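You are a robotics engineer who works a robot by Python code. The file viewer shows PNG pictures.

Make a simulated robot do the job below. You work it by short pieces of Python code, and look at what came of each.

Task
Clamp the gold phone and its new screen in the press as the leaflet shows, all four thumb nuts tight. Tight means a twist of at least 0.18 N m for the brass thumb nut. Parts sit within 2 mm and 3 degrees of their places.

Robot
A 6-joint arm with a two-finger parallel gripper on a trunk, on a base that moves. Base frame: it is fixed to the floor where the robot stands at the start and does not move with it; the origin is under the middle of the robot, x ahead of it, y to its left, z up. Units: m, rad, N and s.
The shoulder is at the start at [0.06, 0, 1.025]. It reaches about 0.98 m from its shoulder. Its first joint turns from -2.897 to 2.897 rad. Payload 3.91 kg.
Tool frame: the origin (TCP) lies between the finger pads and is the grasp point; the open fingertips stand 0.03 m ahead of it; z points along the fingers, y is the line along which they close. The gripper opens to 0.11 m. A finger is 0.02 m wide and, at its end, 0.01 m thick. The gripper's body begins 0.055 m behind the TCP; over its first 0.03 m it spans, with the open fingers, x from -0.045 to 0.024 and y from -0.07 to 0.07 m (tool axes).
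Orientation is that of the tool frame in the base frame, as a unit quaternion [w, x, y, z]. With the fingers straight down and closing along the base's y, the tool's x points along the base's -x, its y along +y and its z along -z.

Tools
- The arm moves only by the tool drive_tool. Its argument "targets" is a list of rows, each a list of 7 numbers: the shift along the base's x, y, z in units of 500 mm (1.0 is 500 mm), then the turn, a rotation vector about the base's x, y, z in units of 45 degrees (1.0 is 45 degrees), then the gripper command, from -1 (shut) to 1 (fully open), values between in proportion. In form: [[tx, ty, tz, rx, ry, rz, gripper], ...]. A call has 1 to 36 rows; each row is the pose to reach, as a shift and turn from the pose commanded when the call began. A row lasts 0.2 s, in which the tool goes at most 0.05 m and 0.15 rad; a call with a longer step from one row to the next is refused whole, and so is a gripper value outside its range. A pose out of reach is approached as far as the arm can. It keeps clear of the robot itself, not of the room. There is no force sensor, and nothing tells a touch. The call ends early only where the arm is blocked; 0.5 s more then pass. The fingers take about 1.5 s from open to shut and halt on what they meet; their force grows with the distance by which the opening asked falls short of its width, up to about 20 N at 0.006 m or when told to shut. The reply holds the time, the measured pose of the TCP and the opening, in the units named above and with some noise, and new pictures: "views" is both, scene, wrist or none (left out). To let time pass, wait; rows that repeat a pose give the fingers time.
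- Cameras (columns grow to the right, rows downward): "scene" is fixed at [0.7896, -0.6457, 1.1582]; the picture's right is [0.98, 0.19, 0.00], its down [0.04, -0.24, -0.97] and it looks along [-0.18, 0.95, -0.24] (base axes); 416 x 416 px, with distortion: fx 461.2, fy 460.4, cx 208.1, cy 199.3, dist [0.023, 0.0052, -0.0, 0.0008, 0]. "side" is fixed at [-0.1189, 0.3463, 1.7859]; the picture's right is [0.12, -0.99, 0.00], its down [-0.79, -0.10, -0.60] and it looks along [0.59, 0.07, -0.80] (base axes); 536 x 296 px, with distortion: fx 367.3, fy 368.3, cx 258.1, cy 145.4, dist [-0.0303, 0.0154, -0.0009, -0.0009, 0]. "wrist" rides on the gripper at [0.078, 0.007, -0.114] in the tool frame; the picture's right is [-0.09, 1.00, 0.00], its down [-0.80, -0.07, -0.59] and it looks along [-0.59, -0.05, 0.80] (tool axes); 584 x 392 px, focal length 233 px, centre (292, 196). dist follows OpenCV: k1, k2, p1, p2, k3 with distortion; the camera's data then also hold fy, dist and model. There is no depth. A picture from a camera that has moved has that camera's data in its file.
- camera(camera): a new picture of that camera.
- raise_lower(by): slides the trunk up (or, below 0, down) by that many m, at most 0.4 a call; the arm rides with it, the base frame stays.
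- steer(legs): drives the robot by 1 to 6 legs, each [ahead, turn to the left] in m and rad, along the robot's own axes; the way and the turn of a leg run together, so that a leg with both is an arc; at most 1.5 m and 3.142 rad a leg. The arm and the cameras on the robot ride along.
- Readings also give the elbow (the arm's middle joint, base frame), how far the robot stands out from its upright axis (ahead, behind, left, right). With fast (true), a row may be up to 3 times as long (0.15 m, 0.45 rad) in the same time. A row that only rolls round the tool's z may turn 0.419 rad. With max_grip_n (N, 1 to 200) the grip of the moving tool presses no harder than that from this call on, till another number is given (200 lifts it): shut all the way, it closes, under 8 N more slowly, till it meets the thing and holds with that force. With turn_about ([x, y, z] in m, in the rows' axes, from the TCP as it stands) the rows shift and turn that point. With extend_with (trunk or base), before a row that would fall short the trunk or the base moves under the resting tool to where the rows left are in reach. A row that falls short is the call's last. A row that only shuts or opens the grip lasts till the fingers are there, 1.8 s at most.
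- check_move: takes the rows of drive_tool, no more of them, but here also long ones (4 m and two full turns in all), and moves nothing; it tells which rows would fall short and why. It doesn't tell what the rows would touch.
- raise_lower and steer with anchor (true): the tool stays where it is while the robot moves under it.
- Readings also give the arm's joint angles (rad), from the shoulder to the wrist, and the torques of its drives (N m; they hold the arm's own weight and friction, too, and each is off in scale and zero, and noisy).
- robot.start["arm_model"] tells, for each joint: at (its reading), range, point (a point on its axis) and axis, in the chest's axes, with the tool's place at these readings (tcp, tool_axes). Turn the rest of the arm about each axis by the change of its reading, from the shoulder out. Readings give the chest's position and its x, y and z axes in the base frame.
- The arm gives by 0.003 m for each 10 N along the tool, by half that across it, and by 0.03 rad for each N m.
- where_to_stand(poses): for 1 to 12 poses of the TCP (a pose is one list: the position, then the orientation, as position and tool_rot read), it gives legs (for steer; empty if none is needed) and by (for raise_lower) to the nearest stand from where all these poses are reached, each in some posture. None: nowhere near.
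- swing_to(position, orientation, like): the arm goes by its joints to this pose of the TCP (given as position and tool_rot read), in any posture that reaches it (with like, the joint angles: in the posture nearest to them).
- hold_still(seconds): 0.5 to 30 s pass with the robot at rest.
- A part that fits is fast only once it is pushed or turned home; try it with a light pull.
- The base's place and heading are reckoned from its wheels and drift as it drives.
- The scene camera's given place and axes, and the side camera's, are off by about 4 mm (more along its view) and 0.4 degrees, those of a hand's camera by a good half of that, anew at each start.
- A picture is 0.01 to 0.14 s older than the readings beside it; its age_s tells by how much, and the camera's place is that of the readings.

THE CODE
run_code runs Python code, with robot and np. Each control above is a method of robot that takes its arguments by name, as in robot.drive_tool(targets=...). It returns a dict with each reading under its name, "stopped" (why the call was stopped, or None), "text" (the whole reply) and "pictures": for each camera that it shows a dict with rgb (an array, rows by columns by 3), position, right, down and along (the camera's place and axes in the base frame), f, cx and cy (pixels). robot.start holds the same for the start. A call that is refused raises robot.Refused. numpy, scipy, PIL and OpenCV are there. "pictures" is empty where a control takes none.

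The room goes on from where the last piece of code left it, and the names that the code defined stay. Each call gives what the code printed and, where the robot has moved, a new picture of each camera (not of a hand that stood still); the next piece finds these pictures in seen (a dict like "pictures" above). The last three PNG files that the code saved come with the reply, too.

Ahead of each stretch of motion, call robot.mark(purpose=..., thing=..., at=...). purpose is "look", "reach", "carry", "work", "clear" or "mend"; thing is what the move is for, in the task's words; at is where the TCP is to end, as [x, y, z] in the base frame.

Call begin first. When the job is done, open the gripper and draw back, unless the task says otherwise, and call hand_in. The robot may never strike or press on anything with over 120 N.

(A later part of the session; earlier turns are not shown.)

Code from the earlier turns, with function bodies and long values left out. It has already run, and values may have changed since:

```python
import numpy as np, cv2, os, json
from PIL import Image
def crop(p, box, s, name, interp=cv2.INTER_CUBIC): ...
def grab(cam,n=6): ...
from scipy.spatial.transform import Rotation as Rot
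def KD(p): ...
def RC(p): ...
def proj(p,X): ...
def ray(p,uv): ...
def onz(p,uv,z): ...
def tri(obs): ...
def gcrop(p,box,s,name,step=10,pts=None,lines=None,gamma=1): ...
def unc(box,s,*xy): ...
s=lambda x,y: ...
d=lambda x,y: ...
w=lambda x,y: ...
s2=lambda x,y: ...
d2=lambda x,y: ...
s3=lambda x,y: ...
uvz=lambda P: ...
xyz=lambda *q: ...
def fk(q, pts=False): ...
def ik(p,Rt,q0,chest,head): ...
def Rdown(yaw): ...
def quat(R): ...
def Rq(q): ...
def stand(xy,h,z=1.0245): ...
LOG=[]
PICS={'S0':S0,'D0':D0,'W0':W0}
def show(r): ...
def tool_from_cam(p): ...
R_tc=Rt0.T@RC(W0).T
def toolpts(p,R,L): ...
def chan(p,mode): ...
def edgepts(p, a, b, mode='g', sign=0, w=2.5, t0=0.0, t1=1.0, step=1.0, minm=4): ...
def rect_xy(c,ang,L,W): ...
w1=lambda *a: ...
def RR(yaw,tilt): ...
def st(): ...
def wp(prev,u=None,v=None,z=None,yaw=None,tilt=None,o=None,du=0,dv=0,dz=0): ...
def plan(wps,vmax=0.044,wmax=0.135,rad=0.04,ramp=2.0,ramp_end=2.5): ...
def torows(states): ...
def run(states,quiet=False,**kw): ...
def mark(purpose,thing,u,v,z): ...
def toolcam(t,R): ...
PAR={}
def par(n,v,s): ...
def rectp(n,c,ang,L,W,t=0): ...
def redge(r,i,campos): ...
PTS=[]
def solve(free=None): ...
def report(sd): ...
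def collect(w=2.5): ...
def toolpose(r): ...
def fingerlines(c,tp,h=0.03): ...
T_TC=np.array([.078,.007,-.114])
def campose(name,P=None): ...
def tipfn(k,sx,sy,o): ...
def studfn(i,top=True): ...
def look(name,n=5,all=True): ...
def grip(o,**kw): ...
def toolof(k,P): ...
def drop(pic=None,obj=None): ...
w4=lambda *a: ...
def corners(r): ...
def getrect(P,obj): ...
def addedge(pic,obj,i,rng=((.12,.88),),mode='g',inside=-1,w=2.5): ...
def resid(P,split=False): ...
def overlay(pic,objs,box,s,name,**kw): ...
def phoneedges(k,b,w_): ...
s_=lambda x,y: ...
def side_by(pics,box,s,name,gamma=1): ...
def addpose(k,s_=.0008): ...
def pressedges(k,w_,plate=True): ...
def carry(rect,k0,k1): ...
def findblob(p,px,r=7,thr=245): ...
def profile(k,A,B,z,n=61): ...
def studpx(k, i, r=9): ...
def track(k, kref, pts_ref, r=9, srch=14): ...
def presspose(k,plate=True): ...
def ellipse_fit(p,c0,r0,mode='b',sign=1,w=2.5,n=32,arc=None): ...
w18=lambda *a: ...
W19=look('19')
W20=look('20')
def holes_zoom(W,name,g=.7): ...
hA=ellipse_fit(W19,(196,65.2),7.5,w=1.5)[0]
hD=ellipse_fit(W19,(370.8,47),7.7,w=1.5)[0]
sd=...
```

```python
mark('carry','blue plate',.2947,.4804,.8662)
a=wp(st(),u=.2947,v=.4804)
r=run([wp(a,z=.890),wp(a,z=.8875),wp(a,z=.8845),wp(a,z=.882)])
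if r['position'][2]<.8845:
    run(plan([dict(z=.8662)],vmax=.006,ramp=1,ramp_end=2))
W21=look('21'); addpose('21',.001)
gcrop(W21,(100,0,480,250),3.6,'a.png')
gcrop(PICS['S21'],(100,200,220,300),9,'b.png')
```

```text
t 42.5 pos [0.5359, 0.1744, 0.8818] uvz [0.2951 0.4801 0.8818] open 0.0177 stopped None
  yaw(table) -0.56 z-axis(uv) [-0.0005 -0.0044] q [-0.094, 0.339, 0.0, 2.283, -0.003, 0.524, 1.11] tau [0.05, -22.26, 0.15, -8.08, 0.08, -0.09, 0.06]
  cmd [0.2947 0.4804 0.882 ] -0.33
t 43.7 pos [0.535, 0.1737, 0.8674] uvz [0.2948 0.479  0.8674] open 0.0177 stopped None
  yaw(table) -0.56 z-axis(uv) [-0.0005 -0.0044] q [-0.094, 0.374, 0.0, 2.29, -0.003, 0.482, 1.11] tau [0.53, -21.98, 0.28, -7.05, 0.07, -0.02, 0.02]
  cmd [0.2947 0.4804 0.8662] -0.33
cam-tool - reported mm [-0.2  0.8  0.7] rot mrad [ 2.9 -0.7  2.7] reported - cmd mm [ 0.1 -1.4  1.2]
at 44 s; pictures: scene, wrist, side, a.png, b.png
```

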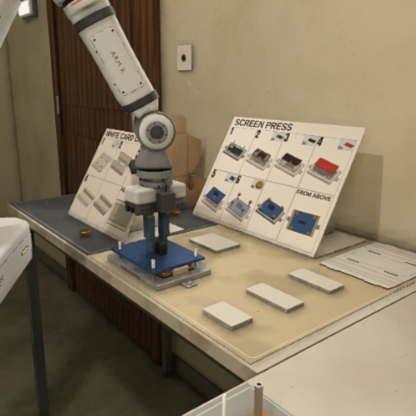

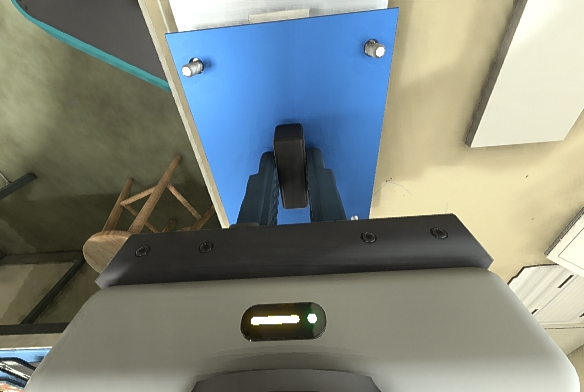

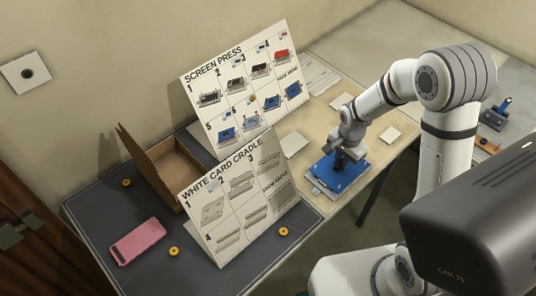

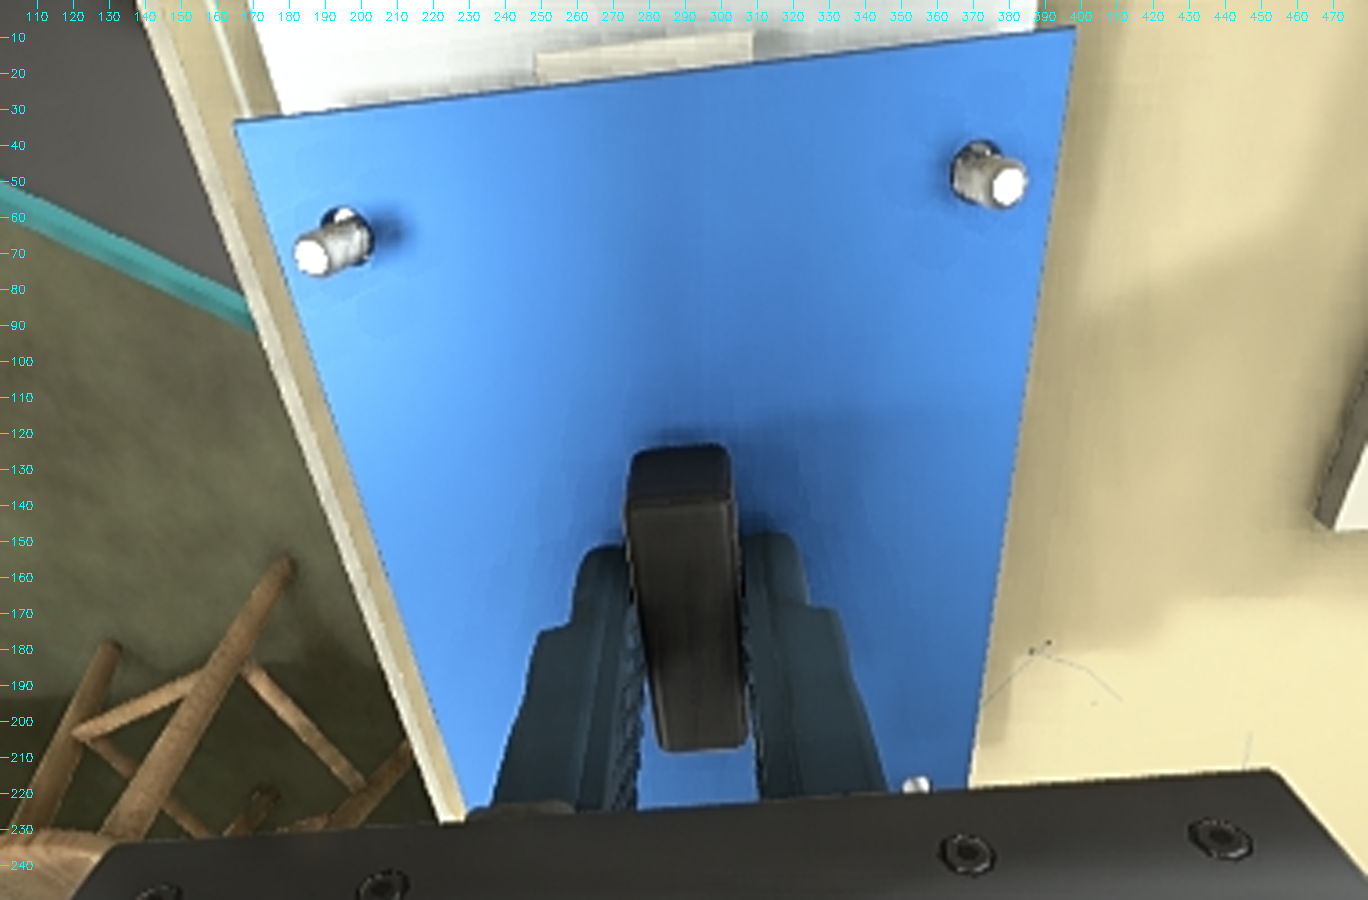

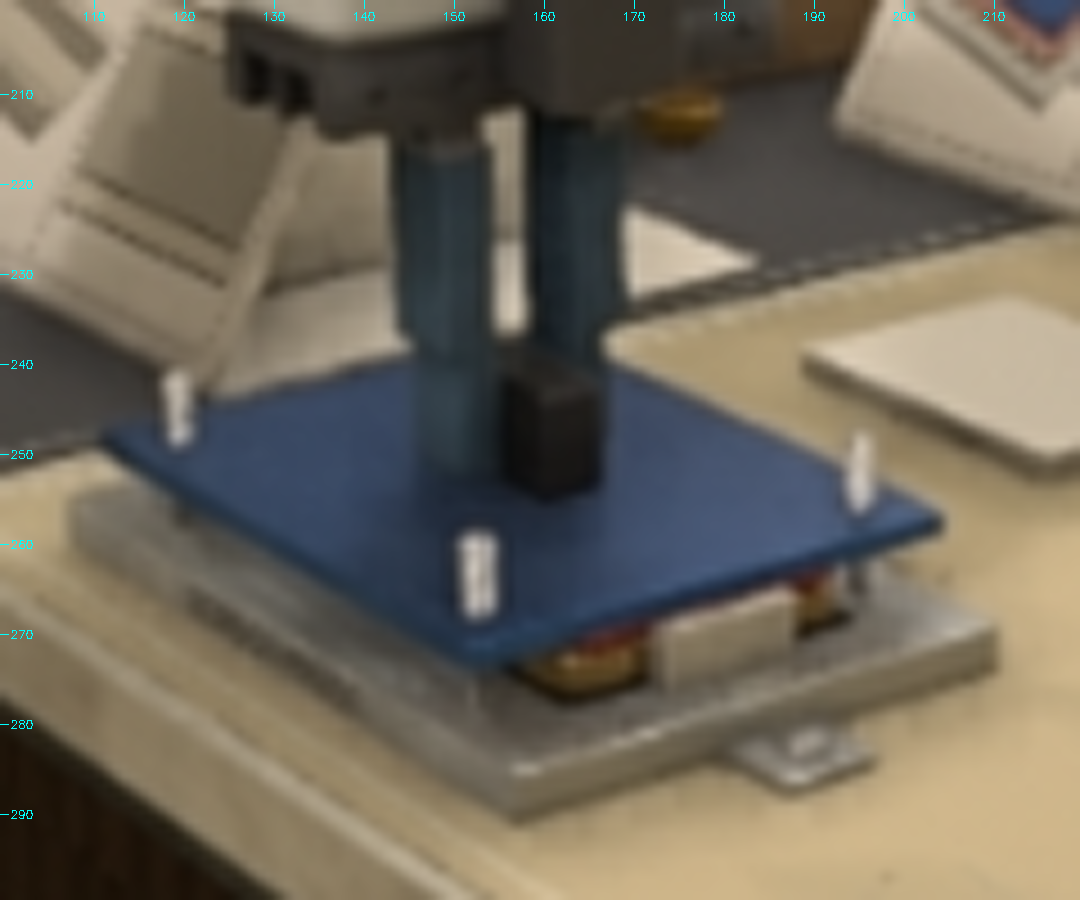

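```python
cs,cd=campose('S0'),campose('D0')
print('n1',tri([(cs,s3(201,325)[1]),(cd,d2(1161,427)[1])]))
print('n2,n3',onz(cd,[d2(503,545)[1],d2(217,133)[1]],.8185),'n4',onz(cs,[(175.3,210.8)],.8185))
def circ(c,r,z,n=40): a=np.linspace(0,2*np.pi,n); return np.c_[c[0]+r*np.cos(a),c[1]+r*np.sin(a),np.ones(n)*z]
n1=tri([(cs,s3(201,325)[1]),(cd,d2(1161,427)[1])])[0]
gcrop(cs,(70,220,100,245),30,'a.png',step=5,gamma=.6,lines=[proj(cs,circ(n1,.013,.8185)),proj(cs,circ(n1,.013,.8105)),proj(cs,circ(n1,.007,.8045))])
gcrop(cs,(70,220,100,245),30,'b.png',step=5,gamma=.6)
gcrop(cd,(270,218,297,243),30,'c.png',step=5,gamma=.6,lines=[proj(cd,circ(n1,.013,.8185))])
for k,(a,b) in {'cr_bl':(s3(66,185)[1],d2(783,655)[1]),'cr_tl':((107,128.5),d2(521,207)[1]),'cr_tr':((168.5,138.5),(273.5,126)),'lidTopFar':((184,115.5),(118.5,122)),'lf_bl':((192.5,213.5),(219,161))}.items(): print(k,tri([(cs,a),(cd,b)])[0])
print('box floor',onz(cd,[(176,214),(137,169),(175,149)],0.8045),'front',onz(cs,[(166,211.5),(194,206.5)],0.8045))
```

```text
n1 (array([0.0247, 0.4543, 0.816 ]), [array([-0.3,  0.2]), array([-0.1, -0.3])])
n2,n3 [[-0.2337  0.6126  0.8185]
 [-0.2168  0.8882  0.8185]] n4 [[0.0254 0.7179 0.8185]]
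cr_bl [-0.1703  0.4944  0.808 ]
cr_tl [-0.1688  0.6255  1.031 ]
cr_tr [0.1379 0.6203 1.0323]
lidTopFar [-0.1612  0.8867  1.0565]
lf_bl [0.0444 0.7622 0.8072]
box floor [[-0.164   0.7038  0.8045]
 [-0.1647  0.9153  0.8045]
 [-0.031   0.8984  0.8045]] front [[-0.0255  0.722   0.8045]
 [-0.0194  0.8171  0.8045]]
at 44 s; pictures: a.png, b.png, c.png
```

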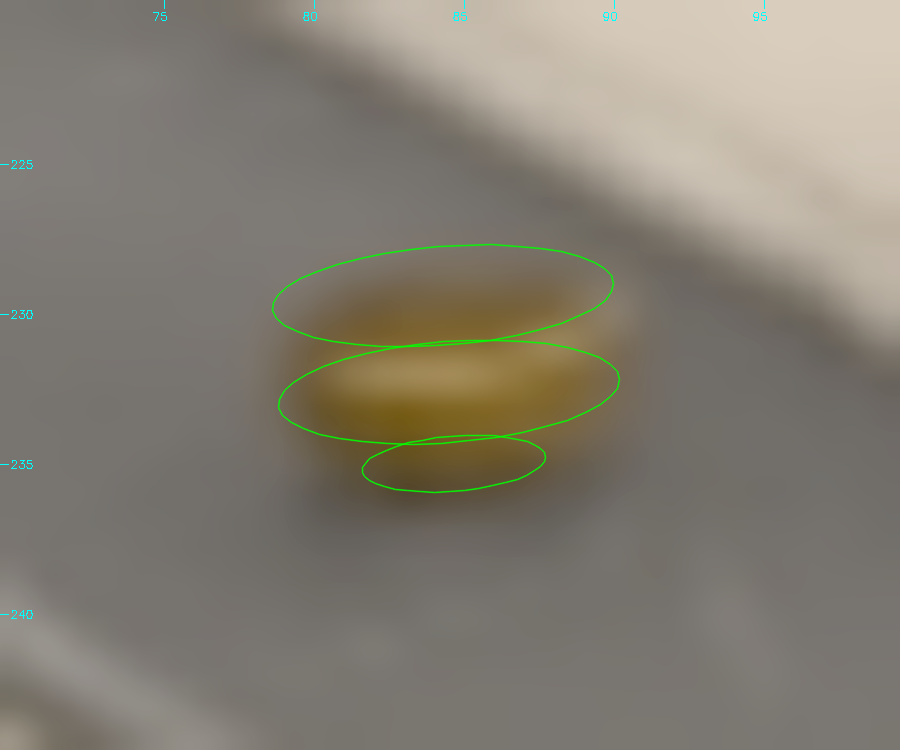

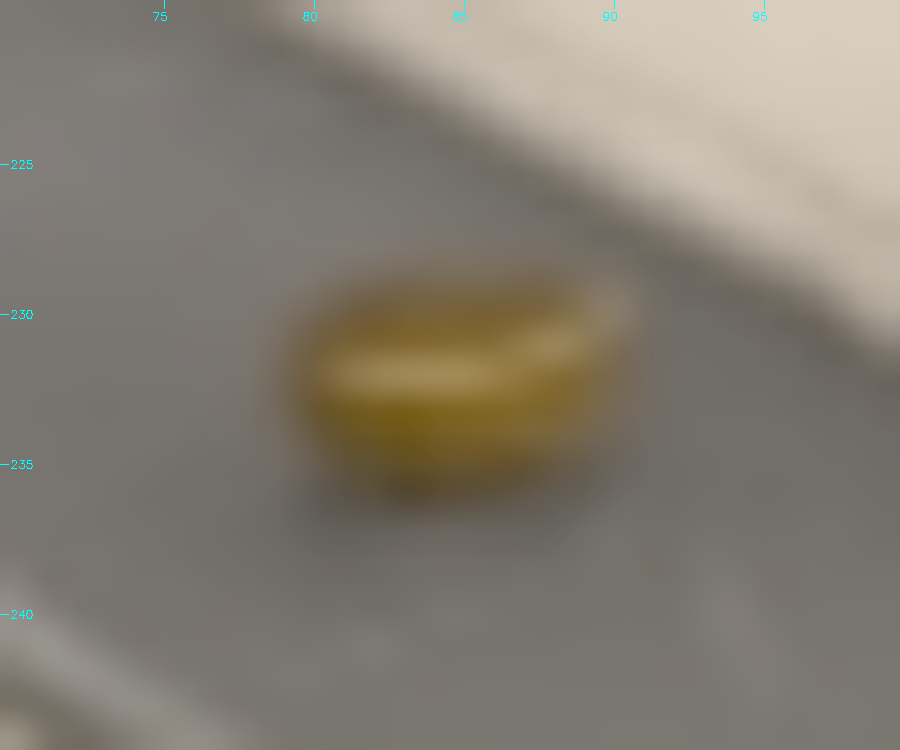

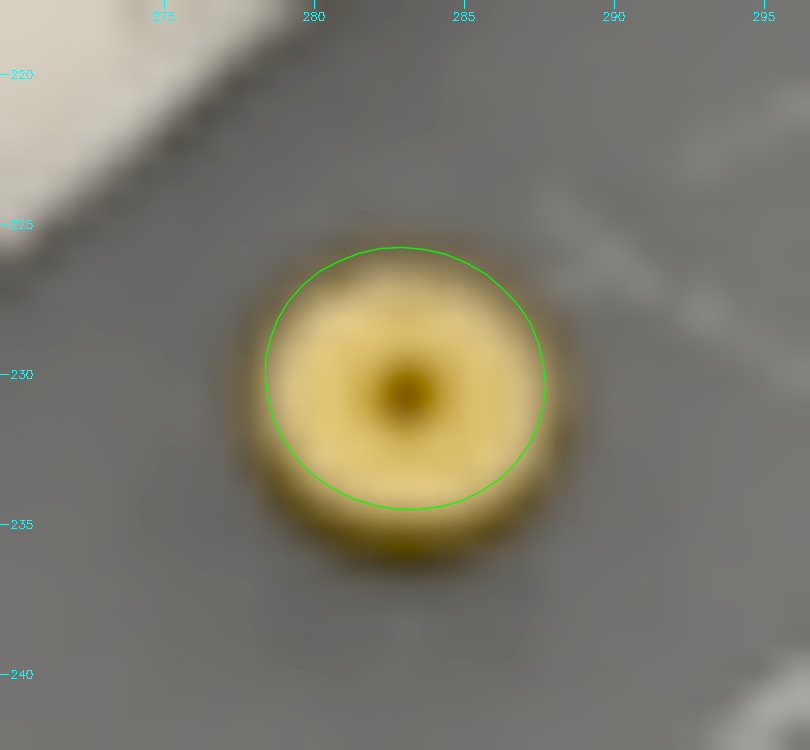

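```python
mark('clear','blue plate',.2947,.4804,.905)
run([wp(st(),o=.04,z=.867)],quiet=True); print(LOG[-1]['opening'],LOG[-1]['clock'])
if LOG[-1]['opening']<.026: run([st()],quiet=True)
mark('reach','thumb nut',.0247,.454,.862)
P=plan([dict(z=.912),dict(u=.04,v=.448,z=.90,yaw=85,o=.045),dict(u=.0247,v=.454,z=.862,yaw=88)],rad=.025)
print(len(P),robot.check_move(targets=torows(P))['text'])
run(P)
W22=look('22'); addpose('22',.001)
c=campose('W22')
gcrop(c,(230,80,350,200),9,'a.png',lines=[proj(c,circ(n1,.013,.816))])
gcrop(PICS['S22'],(40,190,220,300),7,'b.png')
```

```text
0.0396 44.4
15 every row is in reach
t 47.8 pos [0.3107, 0.3294, 0.8614] uvz [0.0231 0.4522 0.8614] open 0.0455 stopped None
  yaw(table) 87.79 z-axis(uv) [0.0009 0.0018] q [-0.862, 0.304, 0.0, 2.454, -0.003, 0.386, 0.339] tau [0.67, -19.08, 0.17, -4.92, 0.06, -0.09, 0.05]
  cmd [0.0247 0.454  0.862 ] 88.0
cam-tool - reported mm [1.3 0.6 1.4] rot mrad [-2.5 -1.5  1.5] reported - cmd mm [-1.6 -1.8 -0.6]
at 48 s; pictures: scene, wrist, side, a.png, b.png
```

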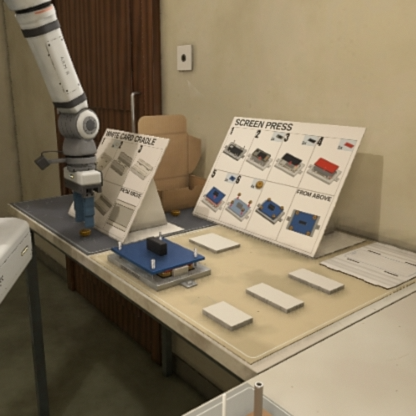

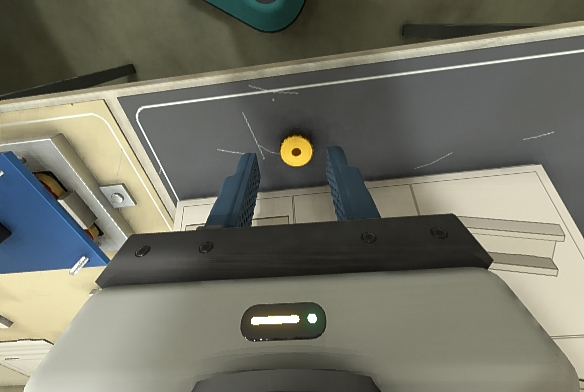

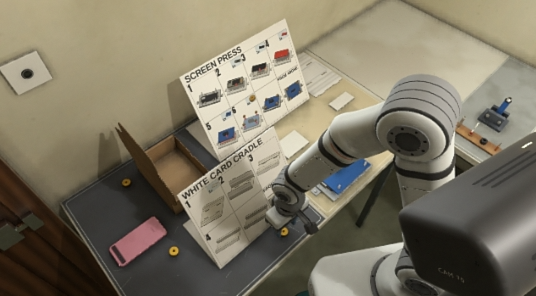

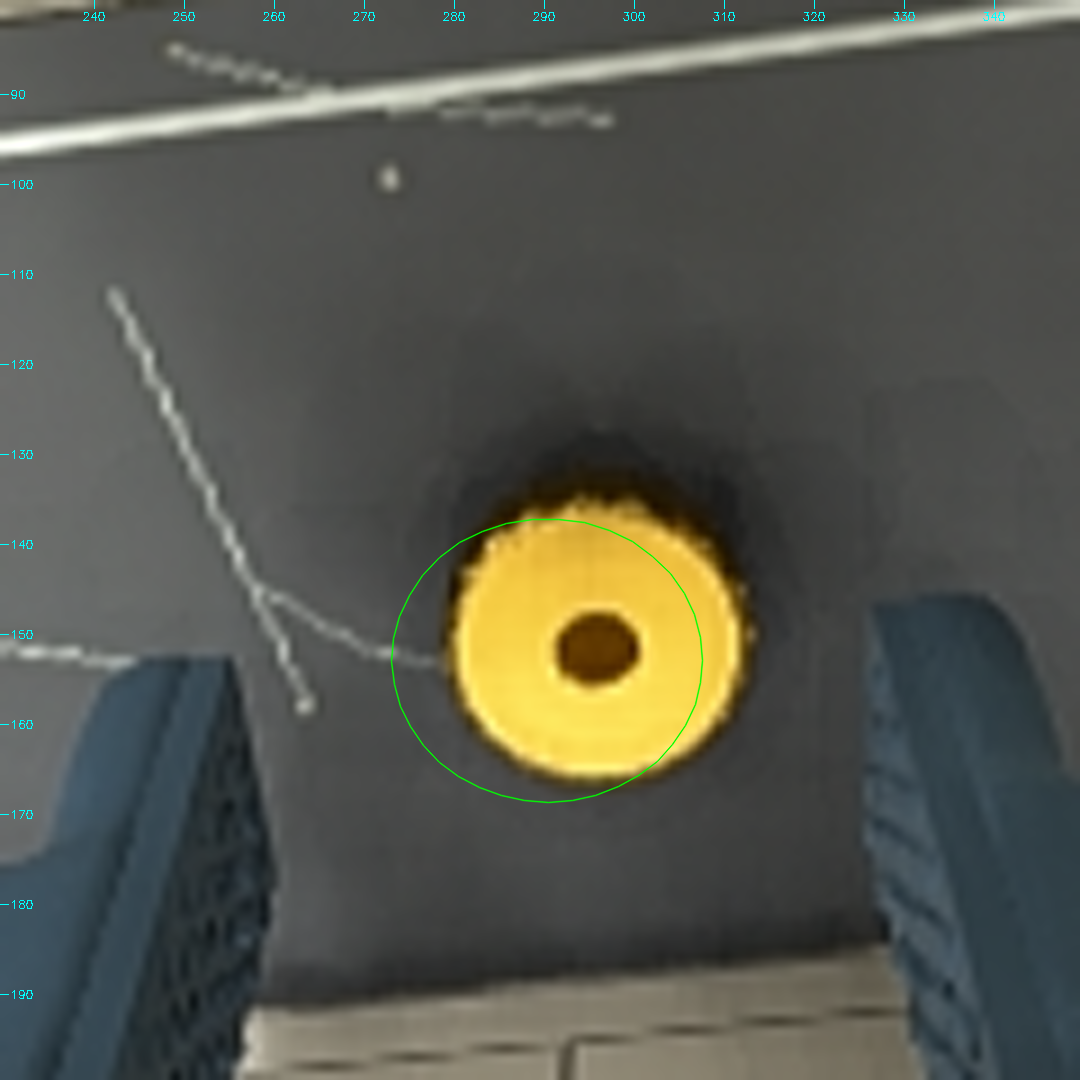

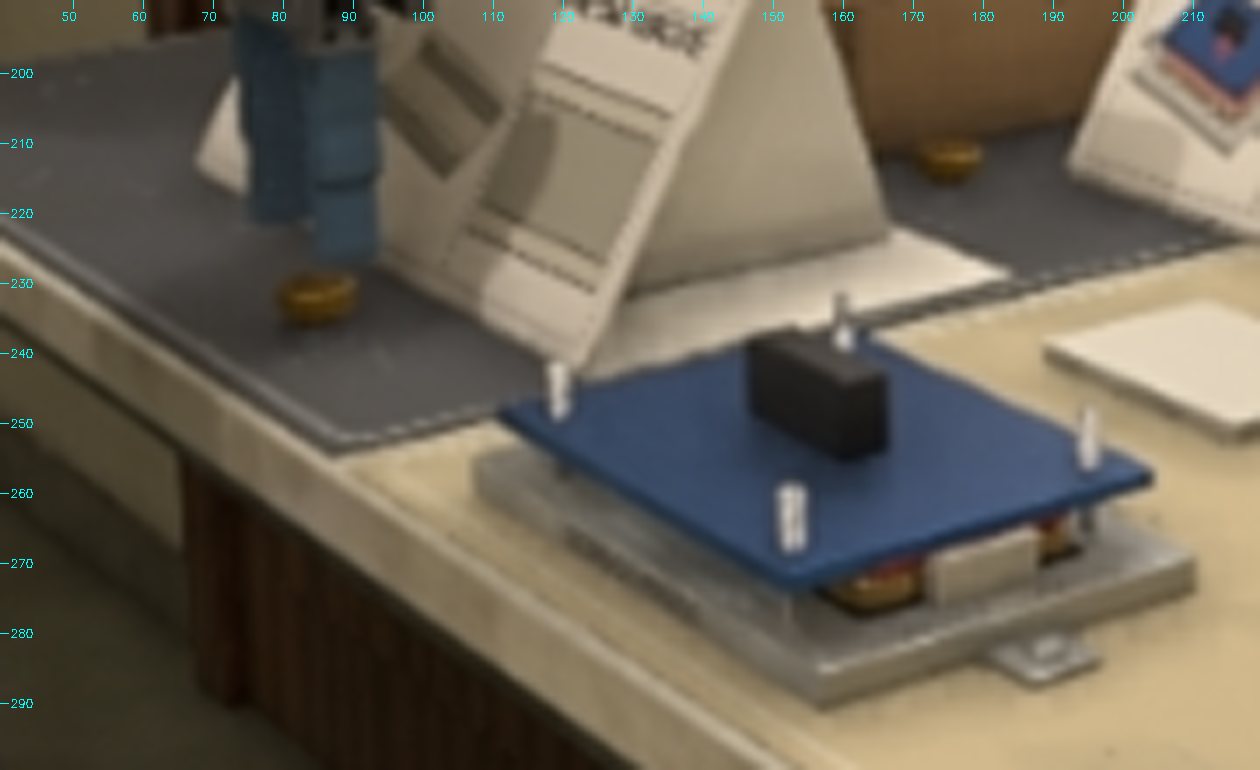

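```python
def nutpx(W,guess,r0=4.3):
    cc,ax,_=ellipse_fit(W,guess,r0,mode='r',sign=1,w=1.5); cc,ax,pts=ellipse_fit(W,cc,r0,mode='r',sign=1,w=1.5); return cc,ax,pts
cc,ax,pts=nutpx(W22,(296,151.6)); print(cc,ax)
par('n1',[.022,.453,.816],[.005,.005,.003])
PTS.append(('W22',lambda P:P['n1'],cc,.3)); PTS.append(('S0',lambda P:P['n1'],np.array([84.5,230.3]),.5)); PTS.append(('D0',lambda P:P['n1'],np.array([283.1,230.7]),.3))
for sx,px in((1,(84.4,226.9)),(-1,(93.2,226.8))): PTS.append(('S22',tipfn('22',sx,-1,.0455+.012),np.array(px),.7))
sd=solve(['n1','e22','camS','camD']); report(sd)
c=campose('W22'); p,R=toolof('22',PAR); print('true tool',p,'cmd',st()[:3],'nut in tool',R.T@(PAR['n1']-p))
Q=onz(c,pts,PAR['n1'][2]); print('hole d',2*np.linalg.norm(Q-Q.mean(0),axis=1).mean())
Q=onz(c,ellipse_fit(W22,cc,15.5,mode='r',sign=-1,w=2)[2],PAR['n1'][2]); print('head d',2*np.linalg.norm(Q-Q.mean(0),axis=1).mean(),Q.mean(0))
print('stud d',np.linalg.norm(np.diff(onz(campose('W11'),w4(160,307,178,350),.84),axis=0)))
gcrop(c,(0,120,170,290),7,'a.png',pts=proj(c,[studfn(i)(PAR) for i in range(4)]),lines=[proj(c,corners(PAR['base'])[[0,1,2,3,0]])])
```

```text
[295.8783 151.6033] (8.077641487121582, 9.380136489868164)
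n1 [0.023  0.4537 0.816 ] +- [1.  0.8 1.1]
e22 [ 0.0026  0.0005  0.      0.0001 -0.0003 -0.    ] +- [1.  0.7 0.8 2.5 2.5 2.5]
camS [-0.006  -0.001   0.0025  0.0063 -0.0113  0.0029] +- [0.8 0.7 0.8 0.8 1.  0.7]
camD [-0.0008  0.0002  0.0071  0.0018 -0.0002 -0.0017] +- [2.9 3.4 2.3 2.8 2.4 1.2]
true tool [0.0258 0.4527 0.8614] cmd [0.0247 0.454  0.862 ] nut in tool [-0.0008  0.0028  0.0454]
hole d 0.00679434916089059
head d 0.02429657305294073 [0.023  0.4536 0.816 ]
stud d 0.004278771857261286
at 48 s; pictures: a.png
```

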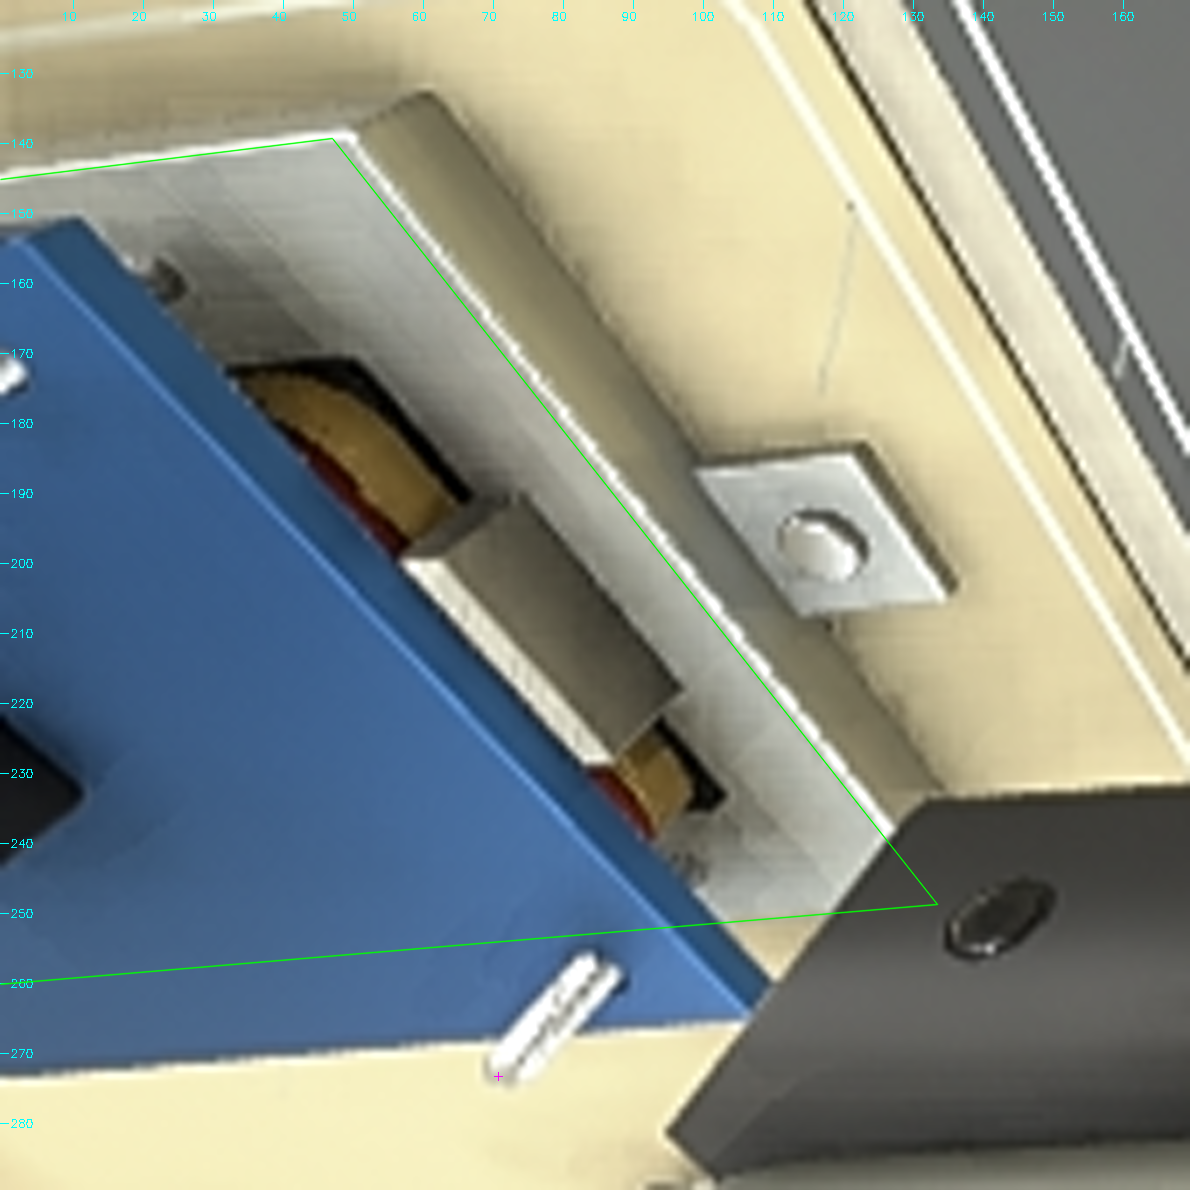

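```python
def tcam():
    c=PAR['camW']; R=R_tc.T; pos=T_TC+c[:3]@R; R=Rot.from_rotvec(c[3:]).as_matrix()@R
    return dict(position=pos,right=R[0],down=R[1],along=R[2],f=233.1,cx=292.,cy=196.)
def findnut(W,guess,win=40):
    im=W['rgb'].astype(int); m=((im[...,0]-im[...,2])>90)&(im[...,0]>150)
    n,lab,stt,cen=cv2.connectedComponentsWithStats(m.astype(np.uint8))
    best=min([i for i in range(1,n) if stt[i,4]>150],key=lambda i:np.linalg.norm(cen[i]-guess))
    hull=cv2.convexHull(np.argwhere(lab==best)[:,::-1].astype(np.int32)); M=np.zeros(m.shape,np.uint8); cv2.fillConvexPoly(M,hull,1)
    M=cv2.erode(M,np.ones((11,11),np.uint8)); hole=np.argwhere((M>0)&(lab!=best))[:,::-1]
    g=hole.mean(0); r0=np.sqrt(len(hole)/np.pi)
    return nutpx(W,g,r0)
def nut_in_tool(W,zt):
    tc=tcam(); g=proj(tc,[0,0,zt])[0]; cc,ax,pts=findnut(W,g); Q=onz(tc,pts,zt)
    ctr=(Q.max(0)+Q.min(0))/2*0+onz(tc,cc,zt)[0]
    print('nut px',cc.round(2),'in tool mm',(ctr*1000).round(2),'hole d',round(2000*np.linalg.norm(Q-Q.mean(0),axis=1).mean(),2)); return ctr
mark('reach','thumb nut',.022,.455,.8355)
run(plan([dict(u=.022,v=.455,z=.8355,o=.038)],vmax=.014))
W23=look('23'); addpose('23',.001)
nut_in_tool(W23,LOG[-1]['position'][2]-.816)
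gcrop(W23,(230,110,350,230),9,'a.png',pts=proj(tcam(),[0,0,.0195]))
gcrop(PICS['S23'],(60,200,115,250),16,'b.png',gamma=.6)
```

```text
t 49.6 pos [0.3096, 0.3315, 0.8352] uvz [0.0209 0.4531 0.8352] open 0.0378 stopped None
  yaw(table) 87.68 z-axis(uv) [ 0.0009 -0.0027] q [-0.869, 0.382, 0.0, 2.454, -0.005, 0.307, 0.347] tau [0.46, -19.63, 0.11, -4.53, 0.06, -0.01, 0.02]
  cmd [0.022  0.455  0.8355] 88.0
cam-tool - reported mm [1.1 0.3 1.4] rot mrad [1.9 0.8 1.5] reported - cmd mm [-1.1 -1.9 -0.3]
nut px [291.66 167.89] in tool mm [ 0.47 -0.19 19.2 ] hole d 6.85
at 50 s; pictures: scene, wrist, side, a.png, b.png
```

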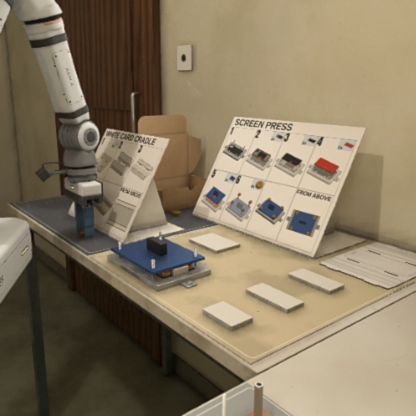

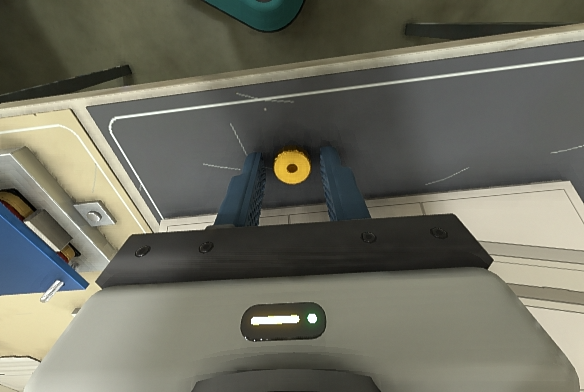

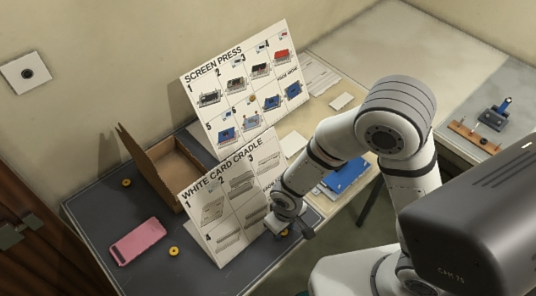

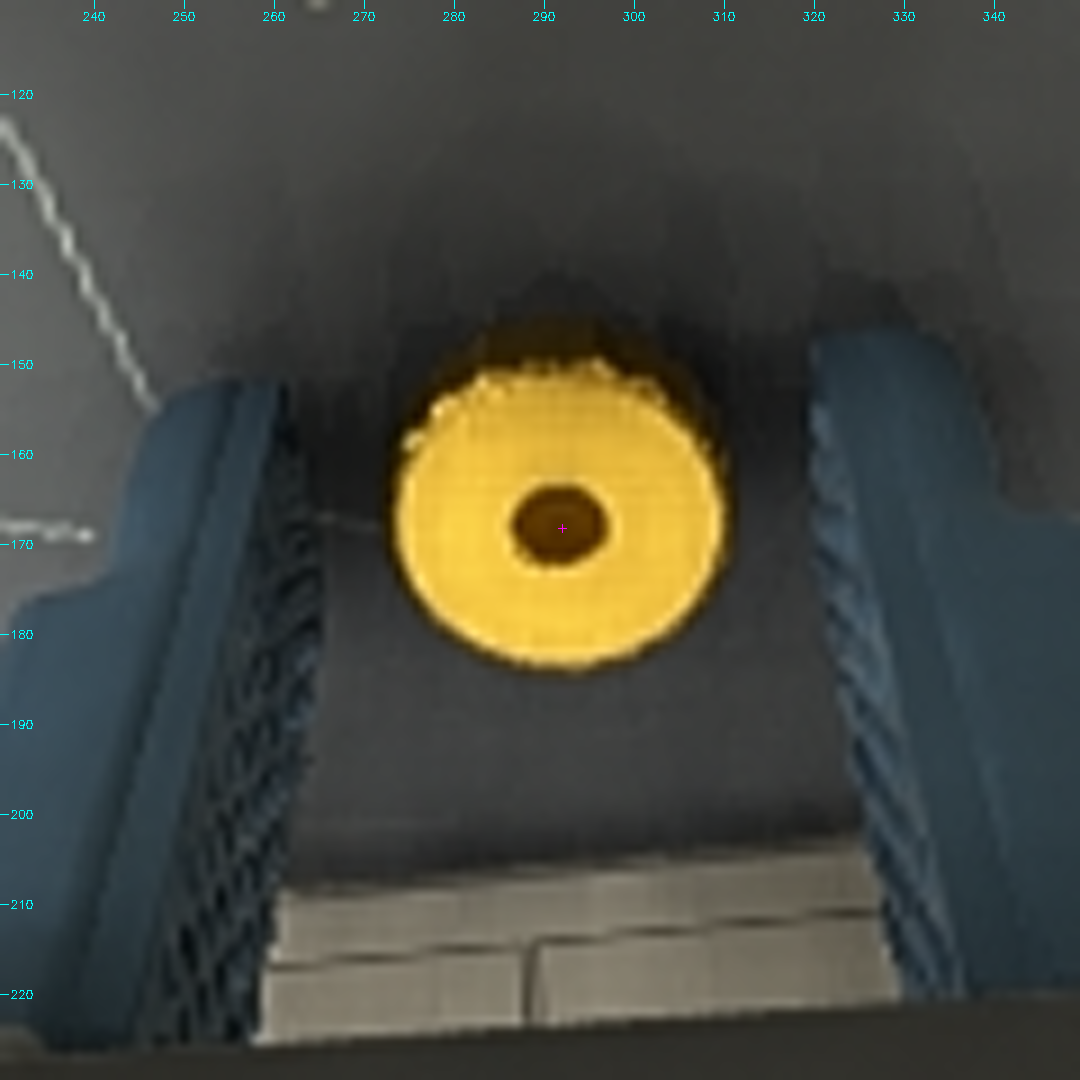

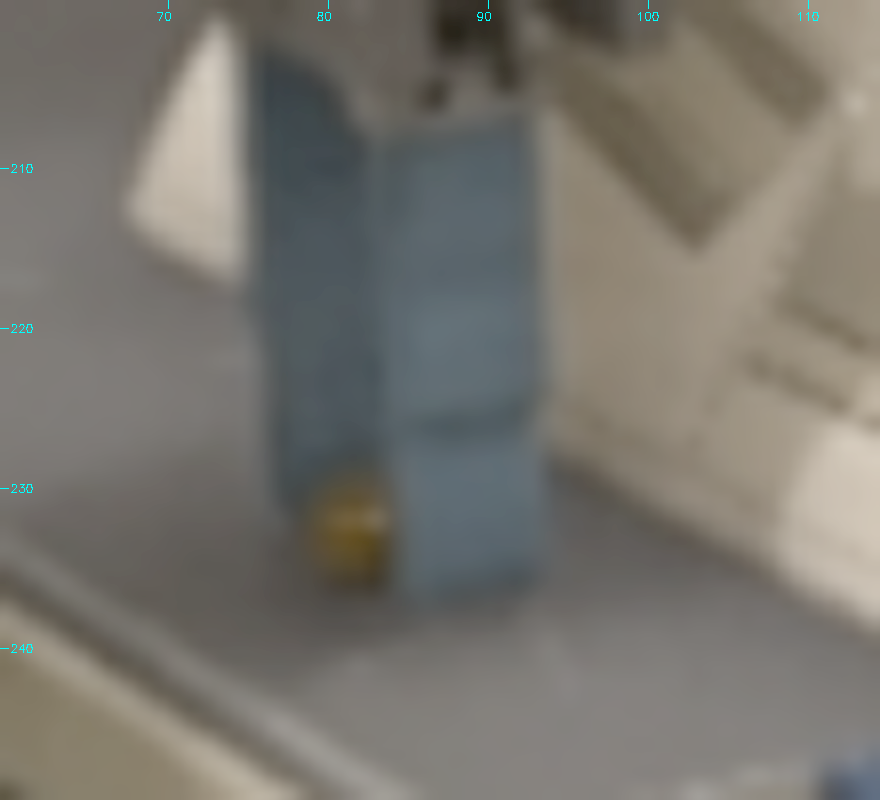

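```python
grip(0.0)
STUD=[studfn(i)(PAR) for i in range(4)]; print(np.array(STUD))
A=STUD[0]
mark('carry','thumb nut',A[0],A[1],.8865)
P=plan([dict(z=.885,du=.01,dv=-.004,yaw=100),dict(u=A[0]-.03,v=A[1],z=.905,yaw=215),dict(u=A[0],v=A[1],z=.90,yaw=232),dict(z=.8865,yaw=235)],rad=.02,wmax=.14)
print(len(P),robot.check_move(targets=torows(P))['text'])
run(P)
W24=look('24'); addpose('24',.001)
nut_in_tool(W24,.0192)
c=campose('W24')
gcrop(c,(230,90,350,210),9,'a.png',pts=proj(c,[A,A-[0,0,.017]]))
gcrop(PICS['S24'],(90,200,160,270),14,'b.png',gamma=.7)
```

```text
t 50.2 pos [0.3097, 0.3315, 0.835] uvz [0.021  0.4532 0.835 ] open 0.0251 stopped None
  yaw(table) 87.68 z-axis(uv) [ 0.0009 -0.0027] q [-0.869, 0.382, 0.0, 2.454, -0.005, 0.307, 0.347] tau [0.49, -19.49, 0.16, -4.66, 0.08, -0.06, 0.01]
  cmd [0.022  0.455  0.8355] 88.0
[[0.2326 0.4328 0.8511]
 [0.3563 0.4321 0.8511]
 [0.3569 0.5277 0.8511]
 [0.2332 0.5284 0.8511]]
21 every row is in reach
t 54.9 pos [0.4565, 0.179, 0.8875] uvz [0.2316 0.4322 0.8875] open 0.0251 stopped None
  yaw(table) -125.12 z-axis(uv) [0.0028 0.0001] q [-0.204, 0.211, 0.0, 2.478, -0.009, 0.452, -2.883] tau [0.17, -17.07, 0.14, -6.15, 0.12, -0.04, 0.01]
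  cmd [0.2326 0.4328 0.8865] 235.0
cam-tool - reported mm [ 0.5 -1.   0.6] rot mrad [-4.1 -2.2  3.4] reported - cmd mm [-1.  -0.6  1. ]
nut px [290.86 168.22] in tool mm [ 0.27 -0.74 19.2 ] hole d 5.83
at 55 s; pictures: scene, wrist, side, a.png, b.png
```

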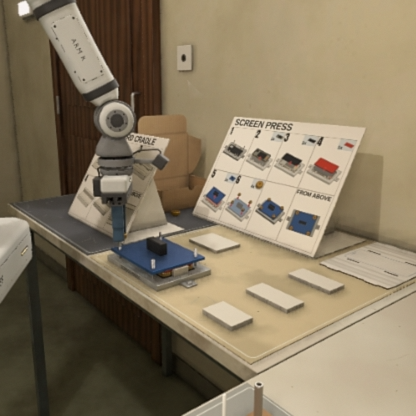

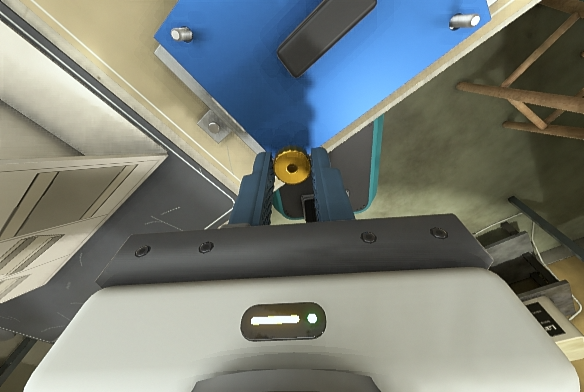

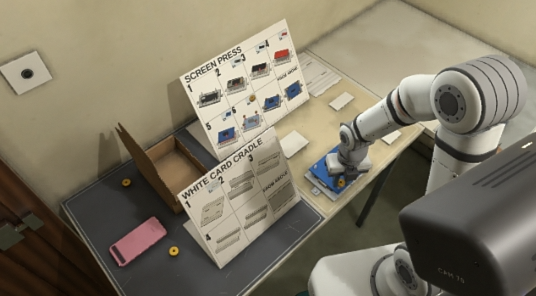

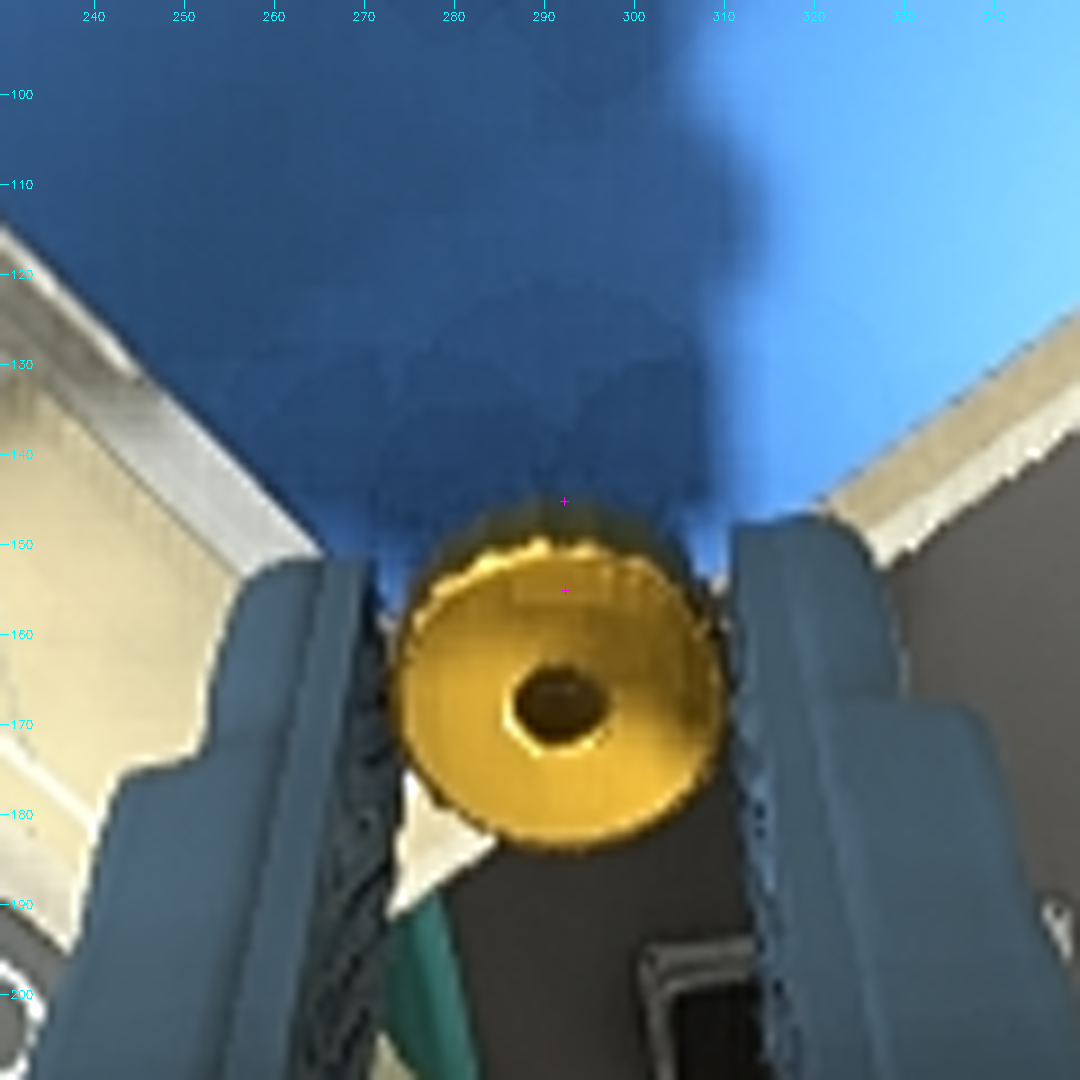

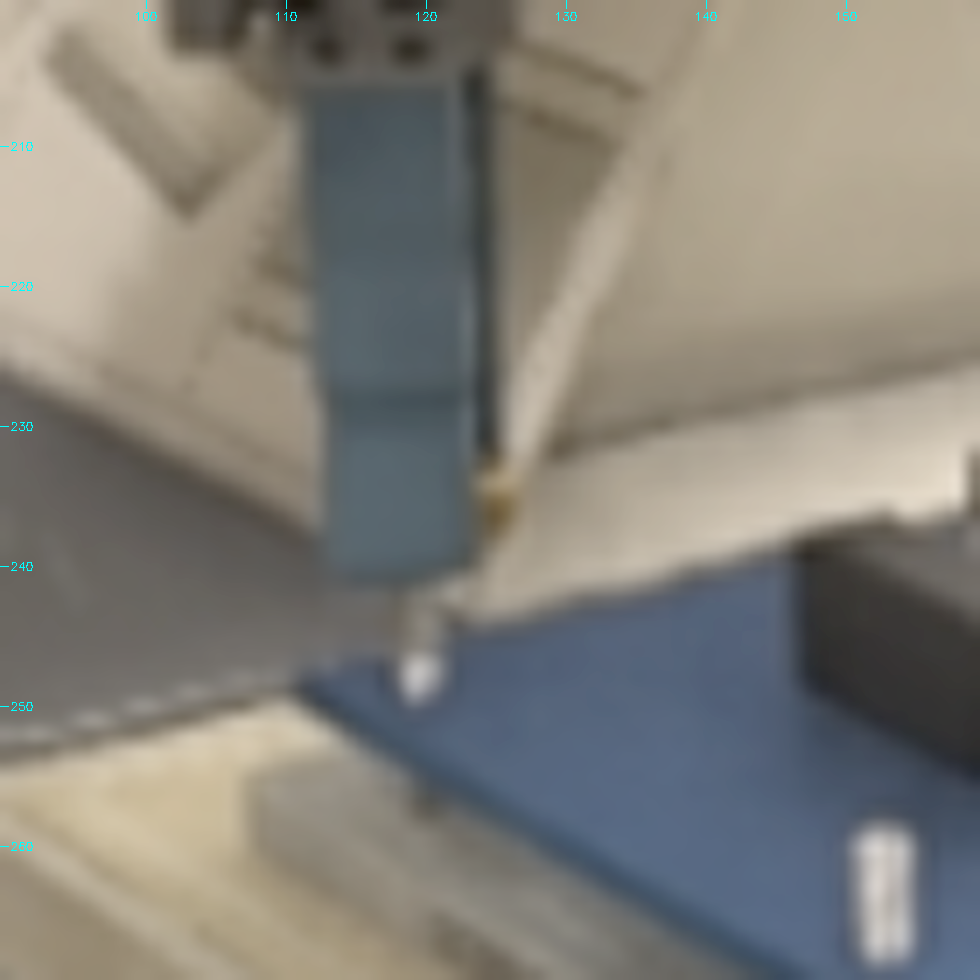

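```python
c=campose('W24'); pp=proj(c,STUD); print(pp)
ims=[]
for i in (3,1):
    x,y=pp[i].round().astype(int); gcrop(c,(x-25,max(y-18,0),x+25,max(y-18,0)+36),13,'t.png',step=5,pts=pp); ims.append(np.array(Image.open('t.png')))
os.remove('t.png'); Image.fromarray(np.hstack(ims)).save('a.png')
par('plt',[.2945,.4802,.8345,-.007,.1555,.1196,.004],[.002,.002,.002,.02,.001,.001,.001])
overlay('W24',['plt','base'],(140,0,520,240),3.6,'b.png')
```

```text
[[ 292.3428  155.1595]
 [ 477.3912   14.7567]
 [ 396.3127 -270.5921]
 [ 176.1734   28.6284]]
at 55 s; pictures: a.png, b.png
```

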